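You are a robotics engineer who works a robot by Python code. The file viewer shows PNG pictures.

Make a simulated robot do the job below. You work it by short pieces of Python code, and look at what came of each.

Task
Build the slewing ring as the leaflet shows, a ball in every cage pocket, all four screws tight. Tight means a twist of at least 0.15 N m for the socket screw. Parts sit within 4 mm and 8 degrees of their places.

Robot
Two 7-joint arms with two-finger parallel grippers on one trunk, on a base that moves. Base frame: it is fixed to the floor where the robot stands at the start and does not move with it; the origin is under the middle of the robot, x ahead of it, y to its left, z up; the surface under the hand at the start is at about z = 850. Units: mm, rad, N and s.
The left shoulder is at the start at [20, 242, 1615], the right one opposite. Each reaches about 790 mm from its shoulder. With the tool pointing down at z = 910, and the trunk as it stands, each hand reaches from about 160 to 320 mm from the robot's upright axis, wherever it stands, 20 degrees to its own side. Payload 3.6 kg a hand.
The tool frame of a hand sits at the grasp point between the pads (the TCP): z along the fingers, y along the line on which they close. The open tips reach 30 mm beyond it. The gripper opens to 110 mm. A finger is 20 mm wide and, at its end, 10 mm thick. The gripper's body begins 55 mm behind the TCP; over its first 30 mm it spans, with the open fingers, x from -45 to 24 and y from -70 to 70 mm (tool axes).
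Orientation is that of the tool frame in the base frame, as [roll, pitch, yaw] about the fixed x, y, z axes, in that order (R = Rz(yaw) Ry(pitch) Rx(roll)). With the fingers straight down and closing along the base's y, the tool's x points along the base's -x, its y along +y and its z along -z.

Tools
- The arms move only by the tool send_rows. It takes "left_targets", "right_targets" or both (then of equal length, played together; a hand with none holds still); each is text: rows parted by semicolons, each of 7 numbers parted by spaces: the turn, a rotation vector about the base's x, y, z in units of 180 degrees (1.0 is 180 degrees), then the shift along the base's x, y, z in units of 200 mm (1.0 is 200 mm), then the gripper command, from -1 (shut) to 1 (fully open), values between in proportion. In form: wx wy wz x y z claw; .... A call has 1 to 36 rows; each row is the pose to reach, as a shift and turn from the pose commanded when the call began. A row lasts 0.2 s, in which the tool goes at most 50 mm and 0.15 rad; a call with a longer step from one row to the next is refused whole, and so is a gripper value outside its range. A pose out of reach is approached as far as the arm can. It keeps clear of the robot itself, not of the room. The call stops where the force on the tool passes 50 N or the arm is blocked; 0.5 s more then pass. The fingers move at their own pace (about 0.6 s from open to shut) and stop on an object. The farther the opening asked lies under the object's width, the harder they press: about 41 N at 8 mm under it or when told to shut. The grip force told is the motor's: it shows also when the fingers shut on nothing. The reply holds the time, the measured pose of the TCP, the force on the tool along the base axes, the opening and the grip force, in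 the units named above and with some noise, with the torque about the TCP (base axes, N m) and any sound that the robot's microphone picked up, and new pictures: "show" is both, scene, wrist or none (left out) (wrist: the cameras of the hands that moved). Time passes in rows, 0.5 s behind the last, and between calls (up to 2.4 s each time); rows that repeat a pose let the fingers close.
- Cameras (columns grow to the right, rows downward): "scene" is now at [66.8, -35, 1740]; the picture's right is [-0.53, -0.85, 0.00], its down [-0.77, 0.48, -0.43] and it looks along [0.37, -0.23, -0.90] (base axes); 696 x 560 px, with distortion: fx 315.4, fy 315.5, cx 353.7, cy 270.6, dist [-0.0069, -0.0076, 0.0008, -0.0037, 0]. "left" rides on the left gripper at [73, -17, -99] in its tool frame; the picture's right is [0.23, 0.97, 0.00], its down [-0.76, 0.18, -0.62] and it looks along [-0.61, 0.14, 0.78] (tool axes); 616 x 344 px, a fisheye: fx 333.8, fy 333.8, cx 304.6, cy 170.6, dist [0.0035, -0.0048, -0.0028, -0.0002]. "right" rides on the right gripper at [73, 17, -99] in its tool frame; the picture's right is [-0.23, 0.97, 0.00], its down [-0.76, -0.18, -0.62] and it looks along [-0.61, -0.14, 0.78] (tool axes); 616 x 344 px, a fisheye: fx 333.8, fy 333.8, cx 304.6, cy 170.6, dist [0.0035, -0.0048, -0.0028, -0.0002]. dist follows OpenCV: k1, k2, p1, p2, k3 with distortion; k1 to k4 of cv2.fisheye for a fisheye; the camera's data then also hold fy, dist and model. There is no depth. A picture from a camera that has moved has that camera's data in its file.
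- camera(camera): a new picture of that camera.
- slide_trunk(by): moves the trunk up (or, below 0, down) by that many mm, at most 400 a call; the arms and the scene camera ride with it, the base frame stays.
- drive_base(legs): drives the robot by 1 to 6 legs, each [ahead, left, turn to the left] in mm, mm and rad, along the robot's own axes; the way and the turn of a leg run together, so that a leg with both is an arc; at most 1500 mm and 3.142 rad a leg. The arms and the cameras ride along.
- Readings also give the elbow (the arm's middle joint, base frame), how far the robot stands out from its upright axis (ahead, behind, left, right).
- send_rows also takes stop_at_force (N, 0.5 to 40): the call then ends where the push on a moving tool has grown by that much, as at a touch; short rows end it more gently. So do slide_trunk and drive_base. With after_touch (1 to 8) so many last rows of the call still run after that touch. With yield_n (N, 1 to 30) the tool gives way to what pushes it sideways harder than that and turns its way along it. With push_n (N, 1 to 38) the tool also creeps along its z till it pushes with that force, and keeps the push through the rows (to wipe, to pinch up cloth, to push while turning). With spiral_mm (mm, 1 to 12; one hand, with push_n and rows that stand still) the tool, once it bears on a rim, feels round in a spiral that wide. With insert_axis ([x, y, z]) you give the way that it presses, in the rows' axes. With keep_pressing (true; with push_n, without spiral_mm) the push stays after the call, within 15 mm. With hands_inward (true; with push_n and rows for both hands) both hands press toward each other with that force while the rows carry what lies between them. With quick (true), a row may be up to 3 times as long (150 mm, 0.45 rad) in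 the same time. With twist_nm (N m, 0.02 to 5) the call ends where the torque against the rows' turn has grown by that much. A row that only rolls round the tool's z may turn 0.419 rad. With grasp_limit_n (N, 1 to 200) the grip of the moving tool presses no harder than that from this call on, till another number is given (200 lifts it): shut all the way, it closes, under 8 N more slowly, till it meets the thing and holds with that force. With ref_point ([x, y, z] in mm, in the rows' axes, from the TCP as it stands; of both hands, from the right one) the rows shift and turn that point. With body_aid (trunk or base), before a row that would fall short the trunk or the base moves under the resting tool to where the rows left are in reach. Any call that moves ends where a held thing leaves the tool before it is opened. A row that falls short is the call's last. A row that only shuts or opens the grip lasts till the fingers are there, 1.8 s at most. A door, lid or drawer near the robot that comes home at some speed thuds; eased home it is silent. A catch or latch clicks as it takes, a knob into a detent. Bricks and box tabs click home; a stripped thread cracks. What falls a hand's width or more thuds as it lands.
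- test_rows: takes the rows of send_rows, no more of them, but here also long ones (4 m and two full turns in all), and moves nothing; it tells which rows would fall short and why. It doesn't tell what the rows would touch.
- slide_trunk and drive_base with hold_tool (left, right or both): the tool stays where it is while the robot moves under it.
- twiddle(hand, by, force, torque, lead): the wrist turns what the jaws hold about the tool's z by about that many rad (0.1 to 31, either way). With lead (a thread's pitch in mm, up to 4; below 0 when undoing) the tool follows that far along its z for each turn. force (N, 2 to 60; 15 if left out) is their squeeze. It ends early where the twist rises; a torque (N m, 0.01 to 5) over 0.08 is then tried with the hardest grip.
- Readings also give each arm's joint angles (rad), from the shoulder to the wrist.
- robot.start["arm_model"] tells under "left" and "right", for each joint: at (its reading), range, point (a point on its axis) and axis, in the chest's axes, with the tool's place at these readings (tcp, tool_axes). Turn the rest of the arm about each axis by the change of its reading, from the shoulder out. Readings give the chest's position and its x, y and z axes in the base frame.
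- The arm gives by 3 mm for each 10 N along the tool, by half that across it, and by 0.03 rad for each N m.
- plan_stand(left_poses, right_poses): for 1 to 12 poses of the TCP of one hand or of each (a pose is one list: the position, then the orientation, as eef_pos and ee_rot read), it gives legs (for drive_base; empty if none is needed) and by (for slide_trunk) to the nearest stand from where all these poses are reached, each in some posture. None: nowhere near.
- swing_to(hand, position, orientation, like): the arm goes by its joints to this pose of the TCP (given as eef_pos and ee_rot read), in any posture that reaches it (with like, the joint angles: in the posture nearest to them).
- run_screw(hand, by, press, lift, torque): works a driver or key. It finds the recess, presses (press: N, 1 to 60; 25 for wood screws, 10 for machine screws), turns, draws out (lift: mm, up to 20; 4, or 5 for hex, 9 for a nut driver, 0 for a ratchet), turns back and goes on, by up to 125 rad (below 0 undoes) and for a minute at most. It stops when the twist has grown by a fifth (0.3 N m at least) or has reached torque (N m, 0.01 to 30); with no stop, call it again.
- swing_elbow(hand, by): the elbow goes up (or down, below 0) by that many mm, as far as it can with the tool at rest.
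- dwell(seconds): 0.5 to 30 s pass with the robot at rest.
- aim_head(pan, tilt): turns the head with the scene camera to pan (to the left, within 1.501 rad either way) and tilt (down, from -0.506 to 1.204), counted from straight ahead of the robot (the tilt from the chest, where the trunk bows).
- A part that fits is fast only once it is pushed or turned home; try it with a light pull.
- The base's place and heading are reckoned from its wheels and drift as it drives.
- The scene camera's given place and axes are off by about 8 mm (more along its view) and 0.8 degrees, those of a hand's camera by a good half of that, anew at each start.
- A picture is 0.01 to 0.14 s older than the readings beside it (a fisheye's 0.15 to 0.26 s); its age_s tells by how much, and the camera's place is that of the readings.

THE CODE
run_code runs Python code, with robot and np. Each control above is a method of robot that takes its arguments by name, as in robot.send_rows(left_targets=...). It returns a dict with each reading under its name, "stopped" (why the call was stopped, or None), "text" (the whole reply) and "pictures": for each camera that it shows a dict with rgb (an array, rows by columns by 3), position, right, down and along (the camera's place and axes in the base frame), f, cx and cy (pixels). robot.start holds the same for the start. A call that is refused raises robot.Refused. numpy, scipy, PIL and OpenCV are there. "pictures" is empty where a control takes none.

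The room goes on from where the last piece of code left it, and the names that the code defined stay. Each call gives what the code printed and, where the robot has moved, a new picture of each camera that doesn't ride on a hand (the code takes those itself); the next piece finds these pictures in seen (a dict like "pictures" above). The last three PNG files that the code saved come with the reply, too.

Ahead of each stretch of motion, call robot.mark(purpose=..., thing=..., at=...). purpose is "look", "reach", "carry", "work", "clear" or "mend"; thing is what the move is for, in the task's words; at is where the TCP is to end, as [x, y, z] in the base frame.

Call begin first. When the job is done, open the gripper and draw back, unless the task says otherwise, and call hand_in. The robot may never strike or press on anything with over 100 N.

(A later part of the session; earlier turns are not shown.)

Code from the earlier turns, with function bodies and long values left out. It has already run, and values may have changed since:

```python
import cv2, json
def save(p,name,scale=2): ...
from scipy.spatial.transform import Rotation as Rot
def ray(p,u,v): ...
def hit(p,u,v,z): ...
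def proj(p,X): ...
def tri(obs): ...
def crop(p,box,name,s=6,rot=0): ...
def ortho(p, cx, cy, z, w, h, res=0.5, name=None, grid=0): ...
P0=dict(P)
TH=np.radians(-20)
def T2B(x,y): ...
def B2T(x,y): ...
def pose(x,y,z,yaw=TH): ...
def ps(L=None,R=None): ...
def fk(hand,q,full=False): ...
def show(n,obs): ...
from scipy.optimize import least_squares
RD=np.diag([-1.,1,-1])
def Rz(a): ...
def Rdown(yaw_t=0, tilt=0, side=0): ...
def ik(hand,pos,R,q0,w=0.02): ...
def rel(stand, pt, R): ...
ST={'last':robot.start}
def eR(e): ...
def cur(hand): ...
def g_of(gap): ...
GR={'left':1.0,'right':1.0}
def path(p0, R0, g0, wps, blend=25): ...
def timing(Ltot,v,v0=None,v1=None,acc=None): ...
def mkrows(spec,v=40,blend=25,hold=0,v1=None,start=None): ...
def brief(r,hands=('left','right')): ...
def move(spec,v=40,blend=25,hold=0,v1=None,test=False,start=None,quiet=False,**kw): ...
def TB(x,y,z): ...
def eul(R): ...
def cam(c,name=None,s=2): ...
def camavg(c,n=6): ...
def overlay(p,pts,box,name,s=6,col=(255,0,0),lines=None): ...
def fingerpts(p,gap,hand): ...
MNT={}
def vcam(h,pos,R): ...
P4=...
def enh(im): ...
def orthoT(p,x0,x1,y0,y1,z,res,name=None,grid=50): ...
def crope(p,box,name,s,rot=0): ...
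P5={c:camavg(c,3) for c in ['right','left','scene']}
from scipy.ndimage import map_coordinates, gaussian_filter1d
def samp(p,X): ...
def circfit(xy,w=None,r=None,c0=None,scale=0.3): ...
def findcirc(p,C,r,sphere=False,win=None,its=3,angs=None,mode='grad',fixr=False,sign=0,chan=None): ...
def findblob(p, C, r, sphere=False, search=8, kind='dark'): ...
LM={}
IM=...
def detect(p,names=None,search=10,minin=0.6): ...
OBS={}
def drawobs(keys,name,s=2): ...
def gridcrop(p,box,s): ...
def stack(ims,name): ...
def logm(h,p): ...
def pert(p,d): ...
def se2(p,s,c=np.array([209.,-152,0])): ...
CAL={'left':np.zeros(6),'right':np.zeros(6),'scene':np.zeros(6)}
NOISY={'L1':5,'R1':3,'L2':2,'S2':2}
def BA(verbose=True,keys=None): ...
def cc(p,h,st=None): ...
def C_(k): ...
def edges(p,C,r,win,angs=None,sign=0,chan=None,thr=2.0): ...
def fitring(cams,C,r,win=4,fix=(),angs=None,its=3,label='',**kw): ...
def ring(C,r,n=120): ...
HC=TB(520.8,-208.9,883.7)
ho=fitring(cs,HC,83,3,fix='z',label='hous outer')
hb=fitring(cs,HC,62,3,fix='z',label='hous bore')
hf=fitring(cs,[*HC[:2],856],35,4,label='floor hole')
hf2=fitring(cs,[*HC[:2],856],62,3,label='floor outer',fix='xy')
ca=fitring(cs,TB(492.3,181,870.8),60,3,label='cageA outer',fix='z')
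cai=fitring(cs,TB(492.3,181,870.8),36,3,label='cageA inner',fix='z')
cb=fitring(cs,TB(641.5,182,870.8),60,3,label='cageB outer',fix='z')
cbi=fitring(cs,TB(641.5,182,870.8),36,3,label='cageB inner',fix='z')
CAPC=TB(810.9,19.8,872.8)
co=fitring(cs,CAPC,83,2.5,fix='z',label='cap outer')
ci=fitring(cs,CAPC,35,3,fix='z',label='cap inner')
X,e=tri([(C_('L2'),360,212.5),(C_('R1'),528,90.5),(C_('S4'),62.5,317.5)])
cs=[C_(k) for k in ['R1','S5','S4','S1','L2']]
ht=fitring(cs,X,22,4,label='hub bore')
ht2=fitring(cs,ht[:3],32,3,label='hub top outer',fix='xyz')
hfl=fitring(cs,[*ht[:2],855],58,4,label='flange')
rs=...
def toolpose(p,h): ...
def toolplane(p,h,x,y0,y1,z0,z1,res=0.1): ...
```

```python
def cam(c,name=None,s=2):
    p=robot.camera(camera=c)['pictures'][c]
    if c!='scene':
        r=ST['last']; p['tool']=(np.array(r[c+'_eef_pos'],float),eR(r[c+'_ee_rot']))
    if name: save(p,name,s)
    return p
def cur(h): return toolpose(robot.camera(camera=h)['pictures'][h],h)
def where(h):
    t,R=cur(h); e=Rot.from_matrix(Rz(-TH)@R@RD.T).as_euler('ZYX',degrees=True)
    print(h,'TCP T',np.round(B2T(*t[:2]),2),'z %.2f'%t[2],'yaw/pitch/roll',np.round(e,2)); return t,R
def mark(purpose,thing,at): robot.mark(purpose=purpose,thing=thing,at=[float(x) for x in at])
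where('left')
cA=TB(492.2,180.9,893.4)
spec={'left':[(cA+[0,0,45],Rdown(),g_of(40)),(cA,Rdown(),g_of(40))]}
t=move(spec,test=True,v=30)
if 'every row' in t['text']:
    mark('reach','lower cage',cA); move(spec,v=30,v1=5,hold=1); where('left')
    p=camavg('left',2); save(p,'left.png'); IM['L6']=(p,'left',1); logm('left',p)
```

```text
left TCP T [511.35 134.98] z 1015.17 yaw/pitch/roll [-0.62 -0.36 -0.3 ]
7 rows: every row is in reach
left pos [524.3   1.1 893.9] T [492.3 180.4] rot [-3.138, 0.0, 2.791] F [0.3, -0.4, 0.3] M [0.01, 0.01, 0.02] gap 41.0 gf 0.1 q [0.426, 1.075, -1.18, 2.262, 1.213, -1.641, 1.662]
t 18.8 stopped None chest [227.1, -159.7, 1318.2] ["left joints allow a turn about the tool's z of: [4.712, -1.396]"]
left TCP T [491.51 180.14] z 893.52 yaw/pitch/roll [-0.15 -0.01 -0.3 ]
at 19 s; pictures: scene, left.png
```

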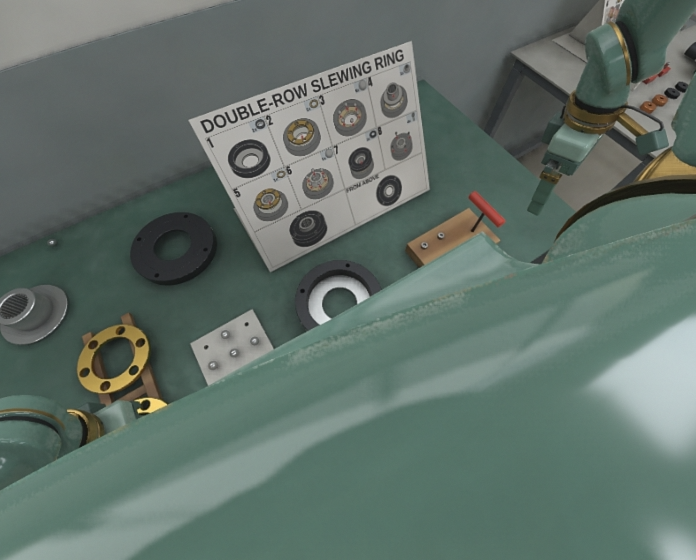

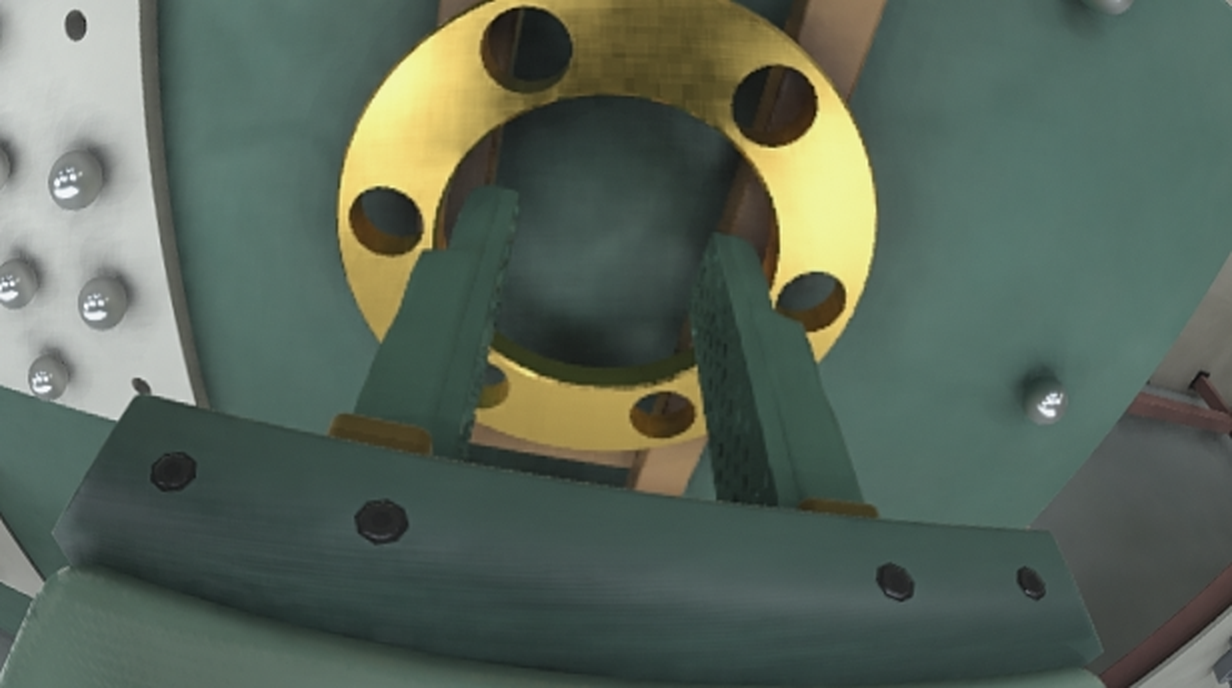

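```python
for n in LM:
    X,r,k=LM[n]
    if n[0]=='b': LM[n]=(X,8.0,k)
    if n[:2] in('cA','cB'): LM[n]=(X,8.4,k)
LM['cap3']=(TB(863.4,-28.3,872.8),4,'dark')
def findball(p,C,r=8.0,search=10,bg='green'):
    C=np.array(C,float); d=C-p['position']; d/=np.linalg.norm(d); e1=np.cross(d,[0.3,0.9,0.1]); e1/=np.linalg.norm(e1); e2=np.cross(d,e1)
    q=dict(p); im=p['rgb'].astype(float); ch=255*np.clip(1-(im[:,:,1]-im[:,:,0])/(im[:,:,1]+im[:,:,0]+10)*6,0,1.2); q['rgb']=np.repeat(ch[:,:,None],3,2)
    res=0.4; n=int((search+r*1.5)/res); a=np.arange(-n,n+1)*res; U,V=np.meshgrid(a,a)
    v,ok=samp(q,C+U.ravel()[:,None]*e1+V.ravel()[:,None]*e2)
    if not ok.reshape(U.shape)[n,n]: return None
    m=int(r*1.4/res); b=np.arange(-m,m+1)*res; rr=np.hypot(*np.meshgrid(b,b))
    ki=(rr<r*0.9).astype(np.float32); ko=((rr>r*1.1)&(rr<r*1.35)).astype(np.float32)
    sc=cv2.filter2D(v[:,0].reshape(U.shape).astype(np.float32),-1,ki/ki.sum()-ko/ko.sum()); sc[np.hypot(U,V)>search]=-1e9
    i=np.unravel_index(sc.argmax(),sc.shape); o=findcirc(q,C+U[i]*e1+V[i]*e2,r,True,win=0.35*r,sign=-1)
    if o: o['score']=float(sc[i])
    return o
def addobs(k,names=None,search=2.5,minin=0.75,skip=(),v=True):
    p=C_(k); OBS.setdefault(k,{}); rep={}
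    for n,(X,r,kind) in LM.items():
        if (names and n not in names) or n in skip or n in GONE: continue
        o=findball(p,X,search=max(search,1)) if kind=='ball' else findblob(p,X,r,sphere=kind!='dark',search=search,kind=kind)
        if o and o['inl']>=minin and abs(o['r']-r)<0.08*r+0.4*o['mmpp'] and o['score']>(10 if kind!='ball' else 60):
            OBS[k][n]=o['uv']; dd=o['C']-X; rep[n]=[round(float(z),1) for z in (*B2T(*dd[:2]),dd[2],o['r'])]
    if v: print(k,rep)
GONE=set()
for k in IM: addobs(k,['bA','bB','bF'],search=12,minin=0.6)
for k in ['S1','S2','S4','S5','R1']: addobs(k,['cap0','cap1','cap2','cap3'],search=3)
addobs('L6',[n for n in LM if n not in('bA','bB','bF')])
for k in ['L3','L5']: addobs(k,['b4','b5','b6','b7'])
BA()
for n in ['bA','bB','bF']: print(n,B2T(*LM[n][0][:2]),LM[n][0][2])
```

```text
L0 {'bA': [-5.0, -4.1, -3.5, 7.4]}
R0 {'bA': [-7.0, -1.4, -2.3, 7.4], 'bB': [-2.4, 0.1, -0.8, 7.2]}
S1 {'bA': [-5.7, -3.3, -3.3, 7.4], 'bF': [-4.8, -5.6, -6.7, 6.8]}
L1 {'bB': [-0.8, -2.6, -1.3, 6.9]}
R1 {}
L2 {'bB': [-2.5, -1.5, -1.2, 7.1]}
S2 {'bF': [-6.6, -5.1, -7.1, 7.2]}
L3 {'bB': [-2.3, -0.1, -0.8, 7.7]}
S4 {'bF': [-5.1, -4.6, -7.1, 7.3]}
R4 {'bF': [-6.0, 2.9, -2.5, 6.6]}
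L5 {'bB': [-3.0, -0.5, -1.4, 7.8]}
S5 {'bF': [-4.5, -3.9, -7.3, 7.8]}
R5 {}
L6 {'bB': [-2.2, -1.2, -3.2, 7.3]}
S1 {'cap1': [-0.4, 1.4, 0.0, 4.0]}
S2 {'cap0': [0.2, -0.1, 0.0, 3.9], 'cap1': [0.6, -0.3, 0.0, 3.9], 'cap2': [0.6, 0.4, 0.0, 3.8], 'cap3': [1.9, -0.3, 0.0, 4.2]}
S4 {'cap0': [-0.3, -0.5, 0.0, 4.0], 'cap1': [0.5, -0.0, 0.0, 4.0], 'cap2': [-0.1, -0.1, 0.0, 4.1], 'cap3': [1.4, -0.4, 0.0, 4.1]}
S5 {'cap0': [-0.8, -0.2, 0.0, 4.1], 'cap1': [-0.2, -0.5, 0.0, 4.1], 'cap2': [0.3, -0.4, 0.0, 4.0], 'cap3': [0.7, -0.3, 0.0, 4.1]}
R1 {'cap1': [0.2, 0.7, 0.0, 3.7], 'cap2': [0.0, 0.4, 0.0, 4.0]}
L6 {'cA0': [-2.7, -2.3, 0.0, 8.2], 'cA1': [-2.0, -2.8, 0.0, 8.2], 'cA2': [-1.0, -2.1, 0.0, 8.3], 'cA3': [-0.9, -1.1, 0.0, 8.3], 'cA4': [-1.9, -0.6, 0.0, 8.2], 'th0': [-3.1, 0.5, 0.0, 3.8], 'th1': [-0.9, 1.0, 0.0, 4.0], 'b3': [-1.3, 0.2, -1.0, 7.9]}
L3 {'b4': [0.2, 0.2, -0.0, 8.2], 'b6': [0.2, -0.0, 0.1, 8.1], 'b7': [0.5, -0.1, 0.3, 8.1]}
L5 {'b4': [-0.7, 0.3, -0.5, 8.1], 'b5': [-0.6, 0.0, -0.2, 8.1], 'b6': [-0.7, 0.0, -0.3, 8.1], 'b7': [-0.4, -0.0, -0.2, 8.0]}
left [ 1.04 -1.86  3.27] [ 0.0039 -0.0017 -0.0016] sd [0.2  0.35 0.83] [0.001  0.0009 0.0008]
right [-2.23 -3.11  0.99] [ 0.0005 -0.0026 -0.0051] sd [0.24 0.4  0.81] [0.0015 0.001  0.0007]
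scene [ 7.35  8.38 -3.06] [ 0.0094  0.0166 -0.0082] sd [1.04 1.02 0.98] [0.0013 0.0013 0.0009]
FG [ 9.6  29.61  0.32] drift {0: array([-4.03026316e+00,  1.70636059e+00,  1.30671070e-03])}
L0 25 med 0.16 max 0.40 [ 0.16  0.13 -0.04 -0.59  0.45  0.11]
R0 21 med 0.13 max 0.25 [-0.14 -0.    0.01  0.02 -0.24 -0.24]
S1 20 med 0.11 max 0.40 [ 0.03 -0.01  0.03  0.06  0.29  0.1 ]
L1 17 med 0.12 max 0.35 [ 0.27  0.18  0.04 -0.49  1.26 -0.9 ]
R1 8 med 0.08 max 0.13 [-0.12 -0.1  -0.06  0.5  -0.16 -0.31]
L2 19 med 0.11 max 0.28 [ 0.12 -0.04  0.05  0.07  0.27  1.24]
S2 8 med 0.08 max 0.15 [ 0.01  0.03 -0.02 -0.22  0.06  0.  ]
L3 16 med 0.17 max 0.46 [-0.18 -0.59  0.17  1.12 -0.32 -0.07]
S4 12 med 0.10 max 0.16 [-0.    0.   -0.   -0.01 -0.04 -0.11]
R4 7 med 0.12 max 0.20 [ 0.    0.03 -0.   -0.07  0.01  0.14]
L5 17 med 0.10 max 0.28 [-0.21  0.01  0.1  -0.04 -0.4  -0.22]
S5 15 med 0.12 max 0.42 [-0.03  0.   -0.02  0.02 -0.23 -0.01]
R5 2 med 0.24 max 0.26 [ 0.01  0.04 -0.02 -0.08  0.07  0.12]
L6 9 med 0.31 max 1.90 [ 0.33  0.45 -0.2  -0.48  0.29 -0.12]
fleft 7 med 0.52 max 0.86 
fright 4 med 0.71 max 0.92 
cA 6 mean T [492.39 180.61] z 868.85 sd [0.52 0.24 0.86]
cB 6 mean T [641.94 181.71] z 869.28 sd [0.65 0.3  0.89]
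h 4 mean T [ 520.89 -210.22] z 883.41 sd [0.46 0.36 0.84]
th 4 mean T [5.1862e+02 4.0000e-02] z 855.4 sd [0.47 0.28 0.83]
cap 4 mean T [811.6   19.15] z 871.44 sd [0.85 0.47 0.97]
b 8 mean T [5.1845e+02 2.4000e-01] z 862.78 sd [0.47 0.34 0.85]
bA [395.86332177 274.85294721] 856.7397388012889
bB [514.74092232 332.61767064] 856.5892316168263
bF [961.96018437 236.24928645] 858.0974589294894
at 19 s; pictures: none, as the robot has not moved
```

```python
r=robot.dwell(seconds=0.5); ST['last']=r; brief(r,['left']); where('left')
p=camavg('left',3); IM['L7']=(p,'left',1); logm('left',p); print(p['age_s'],IM['L6'][0]['age_s'])
addobs('L6',[n for n in LM if n not in('bA','bF')],minin=0.5); addobs('L7',[n for n in LM if n not in('bA','bF')],minin=0.5)
for n in OBS['L7']:
    if n in OBS['L6']: print(n,np.round(OBS['L7'][n]-OBS['L6'][n],2))
```

```text
left pos [524.3   0.9 894.1] T [492.4 180.2] rot [-3.138, 0.0, 2.791] F [0.5, -0.3, 0.3] M [-0.02, -0.01, 0.0] gap 41.0 gf 0.0 q [0.426, 1.075, -1.18, 2.264, 1.213, -1.641, 1.663]
t 19.3 stopped None chest [227.1, -159.8, 1318.2] []
left TCP T [491.53 180.01] z 893.77 yaw/pitch/roll [-0.11 -0.06 -0.33]
0.187 0.177
L6 {'cA0': [-1.2, -1.4, 0.0, 8.3], 'cA1': [-0.8, -1.7, 0.0, 8.3], 'cA2': [-0.3, -0.6, 0.0, 8.4], 'cA3': [-0.3, -0.4, 0.0, 8.4], 'cA4': [-0.6, -0.4, 0.0, 8.4], 'cA5': [-1.3, -0.9, 0.0, 8.4], 'th0': [-1.3, 0.1, 0.0, 3.8], 'th1': [-0.3, 0.1, 0.0, 4.0], 'b7': [-1.6, 0.0, -2.1, 8.8], 'bB': [-0.1, -0.9, -1.2, 7.1]}
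L7 {'cA0': [0.3, -0.7, 0.0, 8.5], 'cA1': [0.2, -0.7, 0.0, 8.4], 'cA2': [0.1, -0.0, 0.0, 8.5], 'cA3': [0.1, -0.5, 0.0, 8.5], 'cA4': [0.5, -0.8, 0.0, 8.5], 'cA5': [0.4, -1.0, 0.0, 8.6], 'th0': [0.8, -1.4, 0.0, 3.9], 'th1': [0.3, -1.5, 0.0, 4.1], 'bB': [0.1, -0.0, 0.1, 7.2]}
cA0 [0.69 1.85]
cA1 [1.25 1.91]
cA2 [1.38 1.2 ]
cA3 [0.04 0.8 ]
cA4 [-0.61  1.65]
cA5 [-0.16  1.94]
th0 [-0.7   1.33]
th1 [-1.53  0.64]
bB [1.49 1.53]
at 19 s; pictures: scene
```

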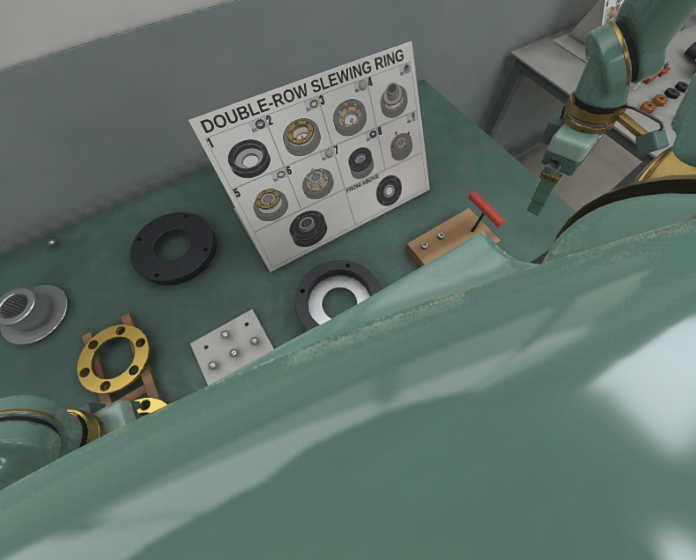

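```python
del IM['L6'],OBS['L6']
NOISY.update({'L3':4,'L5':3,'L2':3,'R4':2,'R5':3,'S5':2})
for k in IM:
    for n in ['bA','bB','bF']:
        if n in OBS[k] and k=='R4': OBS[k].pop(n)
addobs('L7',['b1','b2','b3','b4','b5','b6'],minin=0.6)
BA()
for n in ['bA','bB','bF']: print(n,B2T(*LM[n][0][:2]),LM[n][0][2])
p=C_('L7'); zc=LM['cA0'][0][2]; cc0=np.mean([LM['cA%d'%i][0] for i in range(6)],0)
overlay(p,np.vstack([ring(cc0,36.8),ring(cc0-[0,0,8],36.8),ring(cc0,59.5)]),(160,0,450,240),'a.png',5)
```

```text
L7 {}
left [ 0.75 -2.    2.87] [ 0.0031 -0.0003 -0.0006] sd [0.21 0.36 0.85] [0.0011 0.001  0.0009]
right [-2.36 -3.03  1.  ] [ 0.0018 -0.0011 -0.0046] sd [0.25 0.41 0.83] [0.0017 0.0011 0.0008]
scene [ 7.44  8.33 -2.05] [ 0.0089  0.0165 -0.0083] sd [1.25 1.21 1.06] [0.0014 0.0015 0.0011]
FG [ 9.63 29.74  0.44] drift {0: array([-3.79788652e+00,  1.08816092e+00,  1.33492964e-03])}
L0 25 med 0.12 max 0.27 [ 0.08  0.05 -0.05 -0.18  0.2   0.01]
R0 21 med 0.08 max 0.23 [-0.05 -0.   -0.01  0.03 -0.06 -0.1 ]
S1 20 med 0.14 max 0.42 [ 0.01 -0.02  0.03  0.12  0.16  0.12]
L1 17 med 0.11 max 0.26 [-0.12  0.22  0.16 -0.02  0.4  -1.36]
R1 8 med 0.07 max 0.14 [-0.04 -0.03  0.01  0.11 -0.17 -0.12]
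L2 19 med 0.08 max 0.25 [-0.35 -0.35  0.28  0.82 -0.61  0.72]
S2 8 med 0.08 max 0.16 [ 0.03  0.04 -0.01 -0.24  0.19 -0.06]
L3 16 med 0.05 max 0.17 [-0.75 -0.89  0.51  1.49 -0.74 -0.78]
S4 12 med 0.09 max 0.13 [-0.01  0.01 -0.   -0.04 -0.07 -0.11]
R4 6 med 0.08 max 0.10 [ 0.02  0.09  0.03 -0.18 -0.09  0.33]
L5 17 med 0.08 max 0.23 [-0.71 -0.09  0.19  0.54 -0.97 -0.96]
S5 15 med 0.12 max 0.43 [-0.03  0.02 -0.09  0.   -0.44 -0.03]
R5 2 med 0.14 max 0.16 [ 0.05  0.13 -0.14 -0.19  0.39  0.42]
L7 9 med 0.10 max 0.27 [ 0.13  0.04 -0.01 -0.05  0.06  0.11]
fleft 7 med 0.48 max 0.69 
fright 4 med 0.40 max 0.86 
cA 6 mean T [491.92 179.92] z 869.97 sd [0.53 0.23 0.86]
cB 6 mean T [641.09 180.93] z 870.16 sd [0.67 0.32 0.91]
h 4 mean T [ 520.44 -210.  ] z 884.14 sd [0.5  0.37 0.87]
th 4 mean T [ 5.1807e+02 -2.2000e-01] z 856.51 sd [0.49 0.29 0.84]
cap 4 mean T [810.37  18.82] z 872.22 sd [0.88 0.5  0.99]
b 8 mean T [ 5.1796e+02 -5.0000e-02] z 863.73 sd [0.49 0.35 0.87]
bA [395.49506006 273.82755757] 858.3243143822878
bB [513.94627842 331.12177079] 858.3113269991298
bF [961.54888821 236.08690909] 857.5433171370931
at 19 s; pictures: a.png
```

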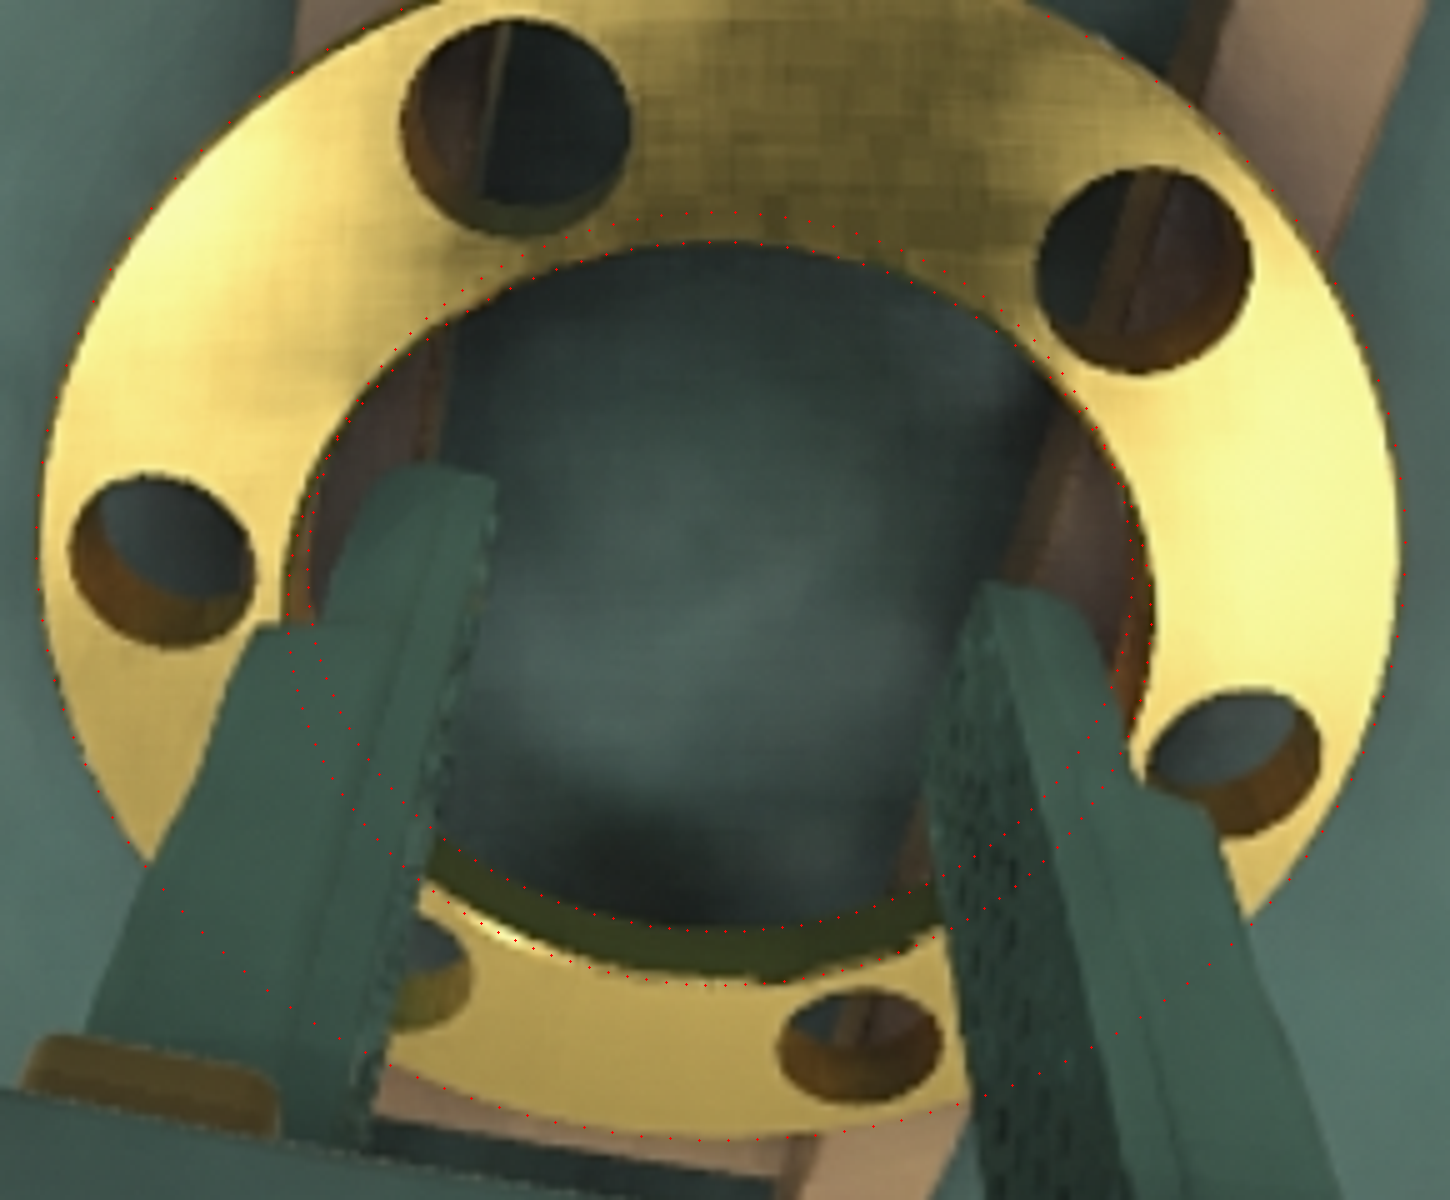

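```python
def rows1(h,steps,**kw):
    # steps: list of (dx,dy,dz in base mm, gap) ; no turn
    s='; '.join('0 0 0 %.5f %.5f %.5f %.5f'%(d[0]/200,d[1]/200,d[2]/200,g_of(d[3])) for d in steps)
    r=robot.send_rows(**{h+'_targets':s},**kw); ST['last']=r; GR[h]=g_of(steps[-1][3]); brief(r,[h]); return r
t,R=cur('left'); d=TB(491.9,179.9,892.9)-t
mark('reach','lower cage',t+d)
rows1('left',[(*d,46),(*d,52),(*d,59),(*d,59),(*d,59),(*d,59)])
where('left'); p=cam('left','left.png')
```

```text
left pos [524.7   1.  892.4] T [492.7 180.4] rot [-3.138, 0.0, 2.791] F [0.2, -0.2, 0.3] M [-0.2, -0.11, -0.06] gap 53.6 gf 0.0 q [0.424, 1.07, -1.18, 2.258, 1.211, -1.639, 1.66]
t 25.6 stopped None chest [227.1, -159.8, 1318.2] ["left joints allow a turn about the tool's z of: [4.712, -1.396]"]
left TCP T [491.84 179.47] z 892.37 yaw/pitch/roll [-0.22 -0.03 -0.2 ]
at 26 s; pictures: scene, left.png
```

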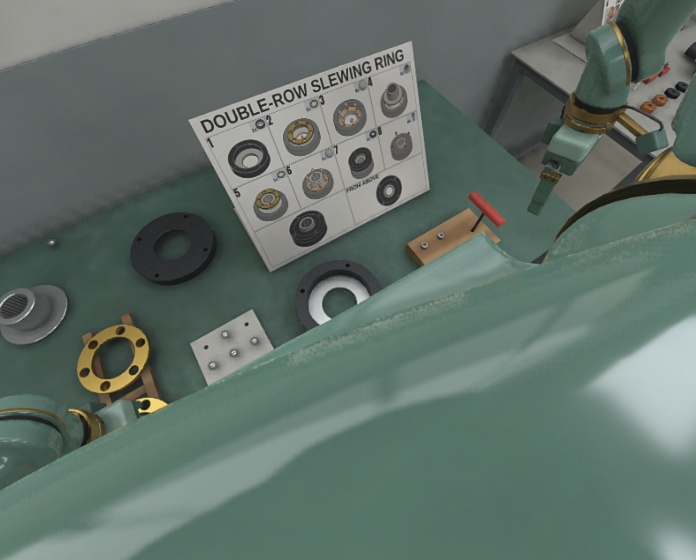

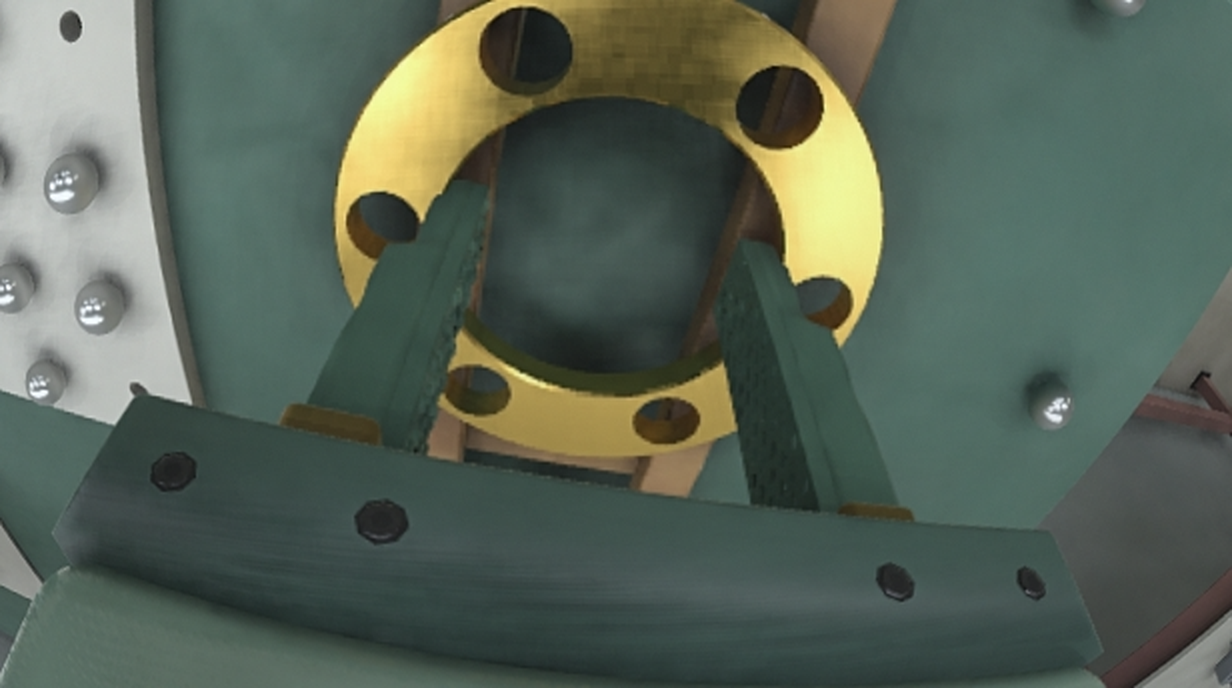

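```python
t,R=cur('left'); mark('carry','lower cage',t+[0,0,20])
rows1('left',[(0,0,3,63),(0,0,9,63),(0,0,16,63),(0,0,20,63)])
r=robot.dwell(seconds=0.5); ST['last']=r; brief(r,['left'])
where('left'); p=camavg('left',2); save(p,'left.png')
def fitcage(p,h,guess,yaw0):
    q=cc(p,h); obs=[]
    for i in range(6):
        a=TH+np.radians(yaw0+60*i); loc=48*np.array([np.cos(a),np.sin(a),0])
        o=findblob(q,guess+loc,8.4,search=3)
        if o and o['inl']>0.7: obs.append((loc,o['uv']))
    L=np.array([o[0] for o in obs]); U=np.array([o[1] for o in obs])
    f=lambda x:(proj(q,L@Rot.from_rotvec(x[3:]).as_matrix().T+x[:3])-U).ravel()
    s=least_squares(f,np.r_[guess,0,0,0]); x=s.x
    print('cage',len(obs),'T',np.round(B2T(*x[:2]),2),'z %.2f'%x[2],'rot deg',np.round(np.degrees(np.r_[B2T(*x[3:5]),x[5]]),2),'res',np.abs(s.fun).max().round(2))
    return x
t,R=cur('left'); x=fitcage(p,'left',t+[0,0,-22.4],30.6); print('in tool',R.T@(x[:3]-t))
```

```text
left pos [526.6   1.7 909.7] T [494.3 181.7] rot [-3.138, 0.0, 2.791] F [-0.4, -0.7, -3.5] M [-0.01, 0.01, 0.01] gap 54.7 gf 0.0 q [0.45, 1.093, -1.169, 2.304, 1.264, -1.681, 1.689]
t 26.7 stopped None chest [227.3, -159.6, 1318.1] ["left joints allow a turn about the tool's z of: [4.712, -1.396]"]
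left pos [525.5   1.4 910.3] T [493.3 181. ] rot [-3.136, 0.0, 2.791] F [-0.1, -0.4, -4.1] M [0.03, 0.01, -0.01] gap 54.8 gf 0.1 q [0.45, 1.094, -1.168, 2.306, 1.265, -1.681, 1.689]
t 27.3 stopped None chest [227.3, -159.6, 1318.1] []
left TCP T [493.07 181.15] z 910.25 yaw/pitch/roll [-0.07 -0.09 -0.2 ]
cage 4 T [493.47 181.39] z 887.25 rot deg [-0.03 -0.22 -0.18] res 0.07
in tool [-0.37382378  0.31189587 22.90007137]
at 28 s; pictures: scene, left.png
```

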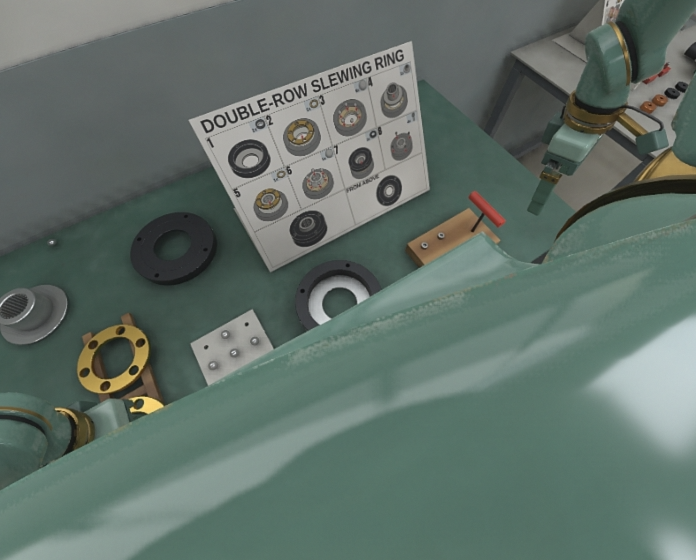

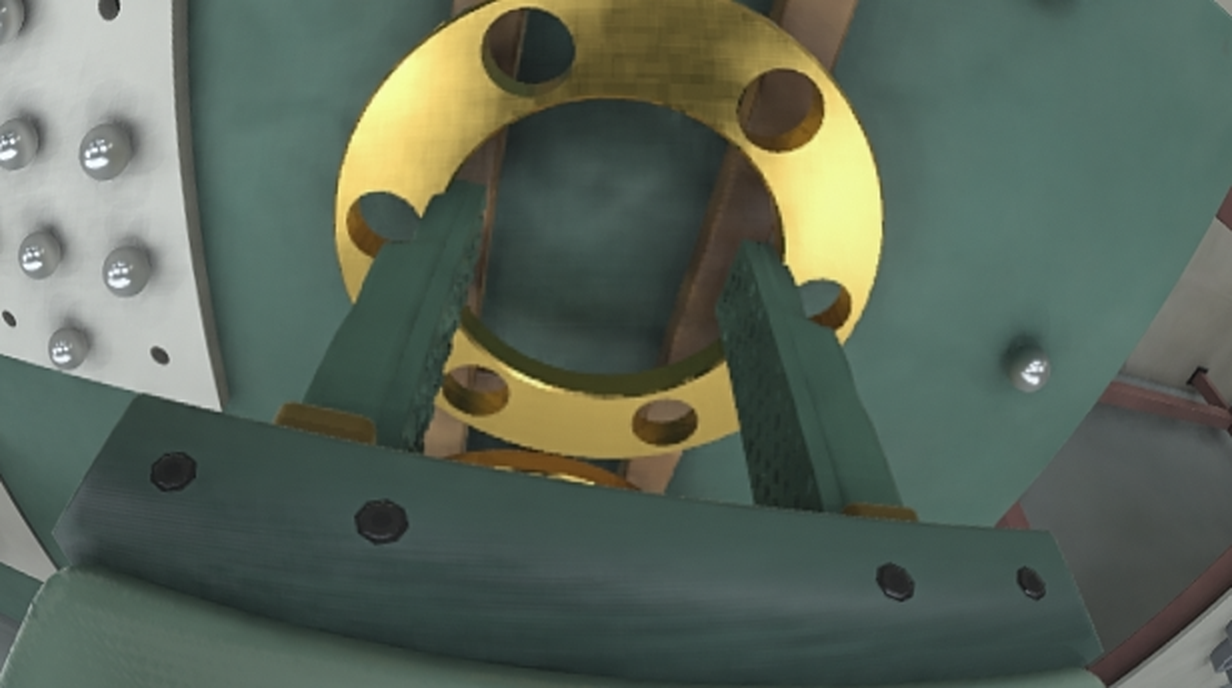

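```python
def go(h,wps,purpose,thing,v=35,v1=None,hold=0,blend=25,settle=0,**kw):
    spec={h:wps}; st={h:cur(h)}
    rows=mkrows(spec,v,blend,hold,v1,st); t=robot.test_rows(**rows)
    if 'every row' not in t['text']: print('NOT MOVED:',t['text']); raise RuntimeError('reach')
    mark(purpose,thing,wps[-1][0]); r=robot.send_rows(**rows,**kw); ST['last']=r; GR[h]=wps[-1][2]
    if settle: 
        if r['stopped']: brief(r,[h])
        r2=robot.dwell(seconds=settle); ST['last']=r2; r2['stopped']=r['stopped']; r=r2
    brief(r,[h]); return r
g=GR['left']; t,R=cur('left')
go('left',[(TB(497,160,938),Rdown(),g),(TB(519,-190,938),Rdown(),g),(TB(520,-210.3,925),Rdown(),g)],'carry','lower cage',v=36,v1=6,settle=0.5)
t,R=where('left'); p=camavg('left',3); save(p,'left.png'); IM['L8']=(p,'left',1); logm('left',p)
GONE|={'cA%d'%i for i in range(6)}
x=fitcage(p,'left',t+R@[-0.4,0.3,22.9],30.6); print('in tool',R.T@(x[:3]-t))
addobs('L8',search=4)
```

```text
left pos [ 418.3 -375.1  925.6] T [ 521.4 -209.4] rot [3.14, -0.002, 2.792] F [0.6, 0.6, -4.3] M [0.01, -0.03, 0.0] gap 55.3 gf 0.0 q [0.775, -0.199, -1.426, 1.461, 1.442, -2.15, 2.276]
t 34.5 stopped None chest [226.9, -160.7, 1316.3] []
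left TCP T [ 519.72 -209.65] z 925.74 yaw/pitch/roll [-0.14  0.15  0.11]
cage 2 T [ 520.05 -209.31] z 902.84 rot deg [ 0.07 -0.08 -0.67] res 0.0
in tool [-0.3995658   0.29959196 22.89996504]
L8 {'cB1': [-0.8, 1.3, 0.0, 8.2], 'cB3': [-1.0, 0.6, 0.0, 8.1], 'cB4': [-1.4, -0.0, 0.0, 8.4], 'cB5': [-1.0, 0.6, 0.0, 8.0], 'th0': [-1.0, 0.6, 0.0, 3.8], 'th2': [-1.2, -0.2, 0.0, 4.0], 'th3': [-1.3, 0.2, 0.0, 3.8], 'b4': [-1.1, 0.2, -0.4, 8.1], 'b7': [-1.0, 0.3, -0.3, 8.1]}
at 35 s; pictures: scene, left.png
```

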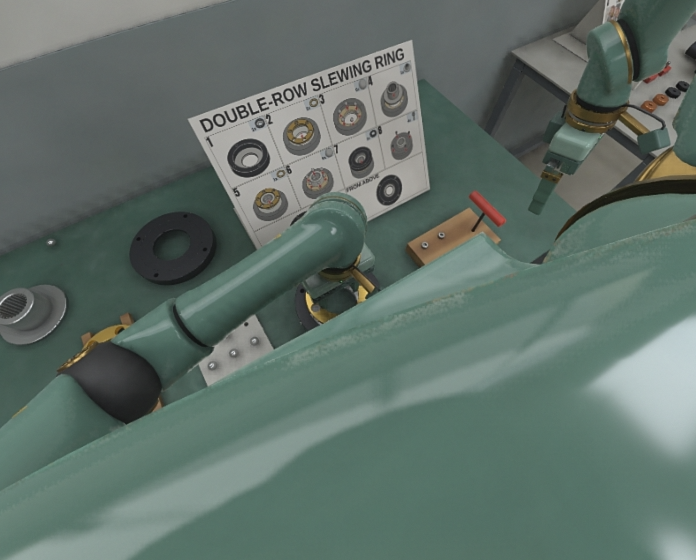

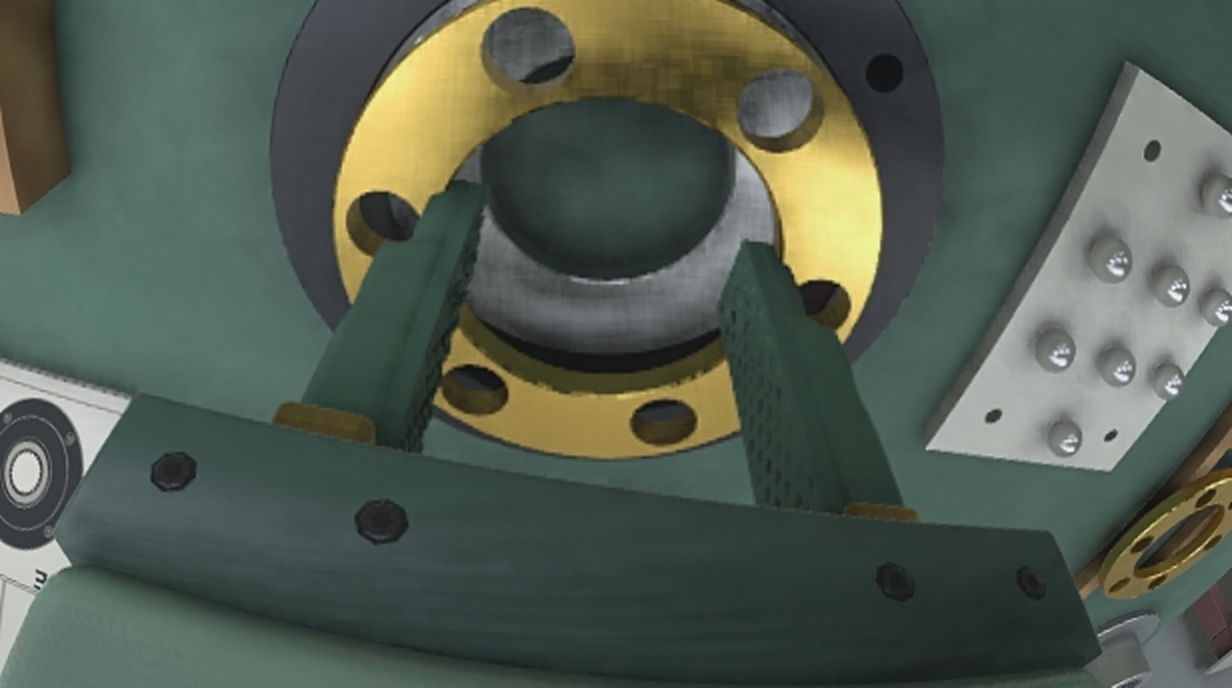

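```python
q=C_('L8'); HC=TB(520.4,-210,884.1)
a=fitring([q],HC,83,2.5,fix='z',angs=np.r_[50:130:2,230:290:2]-20,label='outer')
a=fitring([q],HC,83,2.5,fix='zr',angs=np.r_[50:130:2,230:290:2]-20,label='outer')
b=fitring([q],[*HC[:2],857.2],34.2,2.5,fix='z',angs=np.r_[-100:100:3]-20,label='floor hole')
o=findblob(q,LM['h1'][0],4,search=4); print(B2T(*(o['C']-LM['h1'][0])[:2]),o['r'],o['inl'])
t,R=cur('left'); cg=t+R@[-0.4,0.3,22.9]
c=fitring([q],cg,59.5,2,fix='z',label='cage outer')
overlay(q,np.vstack([ring(a[:3],a[3]),ring(b[:3],b[3]),ring(c[:3],c[3])]),(120,0,490,240),'a.png',4)
```

```text
outer T [ 518.46 -210.08] z 884.10 r 82.57 n 55 inl 0.84
outer T [ 519.44 -209.99] z 884.10 r 83.00 n 56 inl 0.68
floor hole T [ 518.93 -210.02] z 857.20 r 34.10 n 67 inl 0.85
[-1.44403938 -0.05203471] 4.523683607960345 1.0
cage outer T [ 520.1  -209.35] z 902.85 r 59.10 n 69 inl 0.87
at 37 s; pictures: a.png
```

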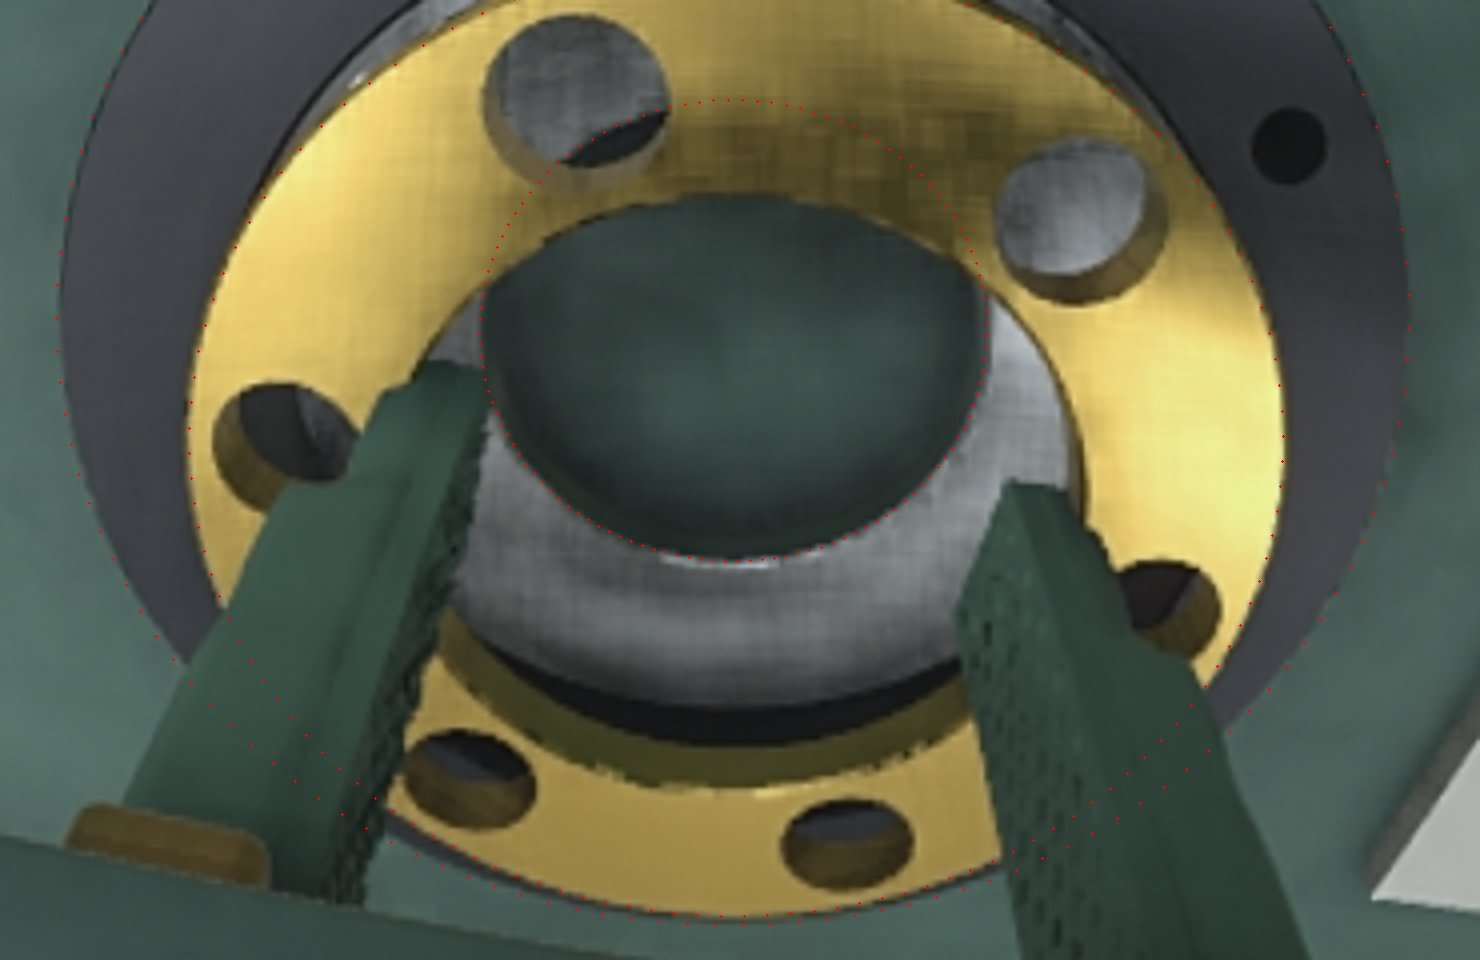

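```python
t,R=cur('left'); d=np.r_[T2B(-1.1,-0.65),0]
mark('carry','lower cage',t+d+[0,0,-38])
st=[(*(d+[0,0,-z]),63) for z in [3,7,11,15,20,25,30,33,35,36.5,38,39,40]]
rows1('left',st,stop_at_force=5)
where('left'); p=cam('left','left.png')
```

```text
left pos [ 415.6 -376.7  893.6] T [ 519.4 -211.8] rot [3.14, -0.002, 2.792] F [3.0, 1.4, -4.7] M [0.03, -0.01, -0.01] gap 55.4 gf 0.0 q [0.731, -0.206, -1.454, 1.375, 1.325, -2.028, 2.173]
t 41.5 stopped stopped in row 9 (left hand): the force on the tool changed by as much as was asked; the commanded pose now lies on the row's line, as far along as the tool got chest [227.3, -160.4, 1316.3] ["left joints allow a turn about the tool's z of: [5.236, -0.698]", "stopped in row 9 (left hand): the force on the tool changed by as much as was asked; the commanded pose now lies on the row's line, as far along as the tool got"]
left TCP T [ 517.36 -211.44] z 892.17 yaw/pitch/roll [-0.13  0.04  0.09]
at 42 s; pictures: scene, left.png
```

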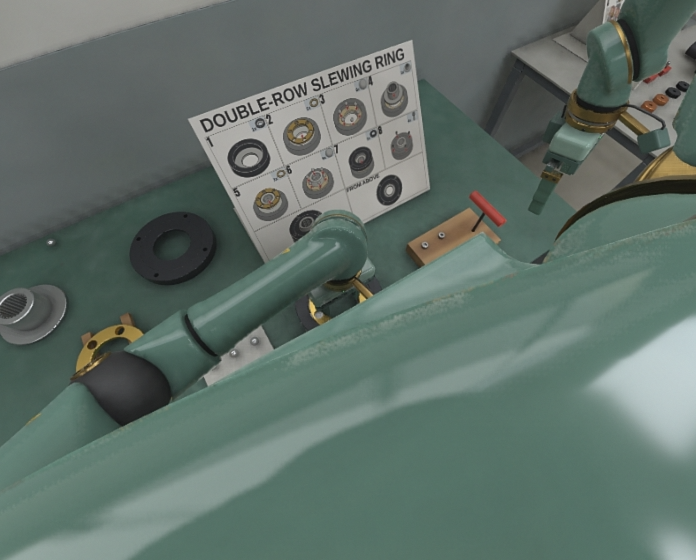

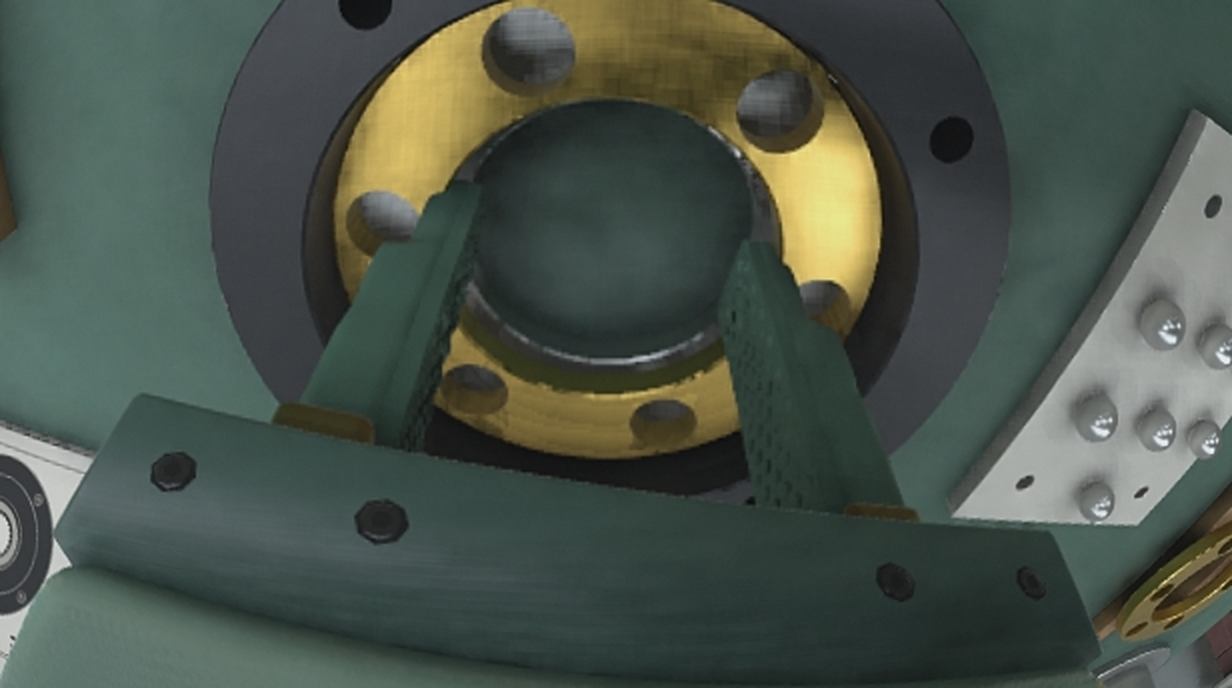

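```python
t,R=cur('left'); d=np.r_[T2B(1.6,1.4),0]
mark('carry','lower cage',t+d+[0,0,-5])
rows1('left',[(*(d+[0,0,-z]),63) for z in [1,2.5,4,5,6,7]],stop_at_force=6)
where('left'); p=cam('left','left.png')
```

```text
left pos [ 417.2 -376.2  891.2] T [ 520.7 -210.8] rot [-3.137, -0.001, 2.792] F [0.2, 1.9, 2.1] M [-0.3, 0.01, -0.01] gap 55.4 gf 0.1 q [0.73, -0.202, -1.452, 1.368, 1.312, -2.011, 2.155]
t 45.8 stopped stopped in row 6 (left hand): the force on the tool changed by as much as was asked; the commanded pose now lies on the row's line, as far along as the tool got chest [226.6, -160.3, 1316.3] ["left joints allow a turn about the tool's z of: [5.061, -0.873]", "stopped in row 6 (left hand): the force on the tool changed by as much as was asked; the commanded pose now lies on the row's line, as far along as the tool got"]
left TCP T [ 519.12 -211.39] z 891.17 yaw/pitch/roll [-0.1  -0.09 -0.16]
at 46 s; pictures: scene, left.png
```

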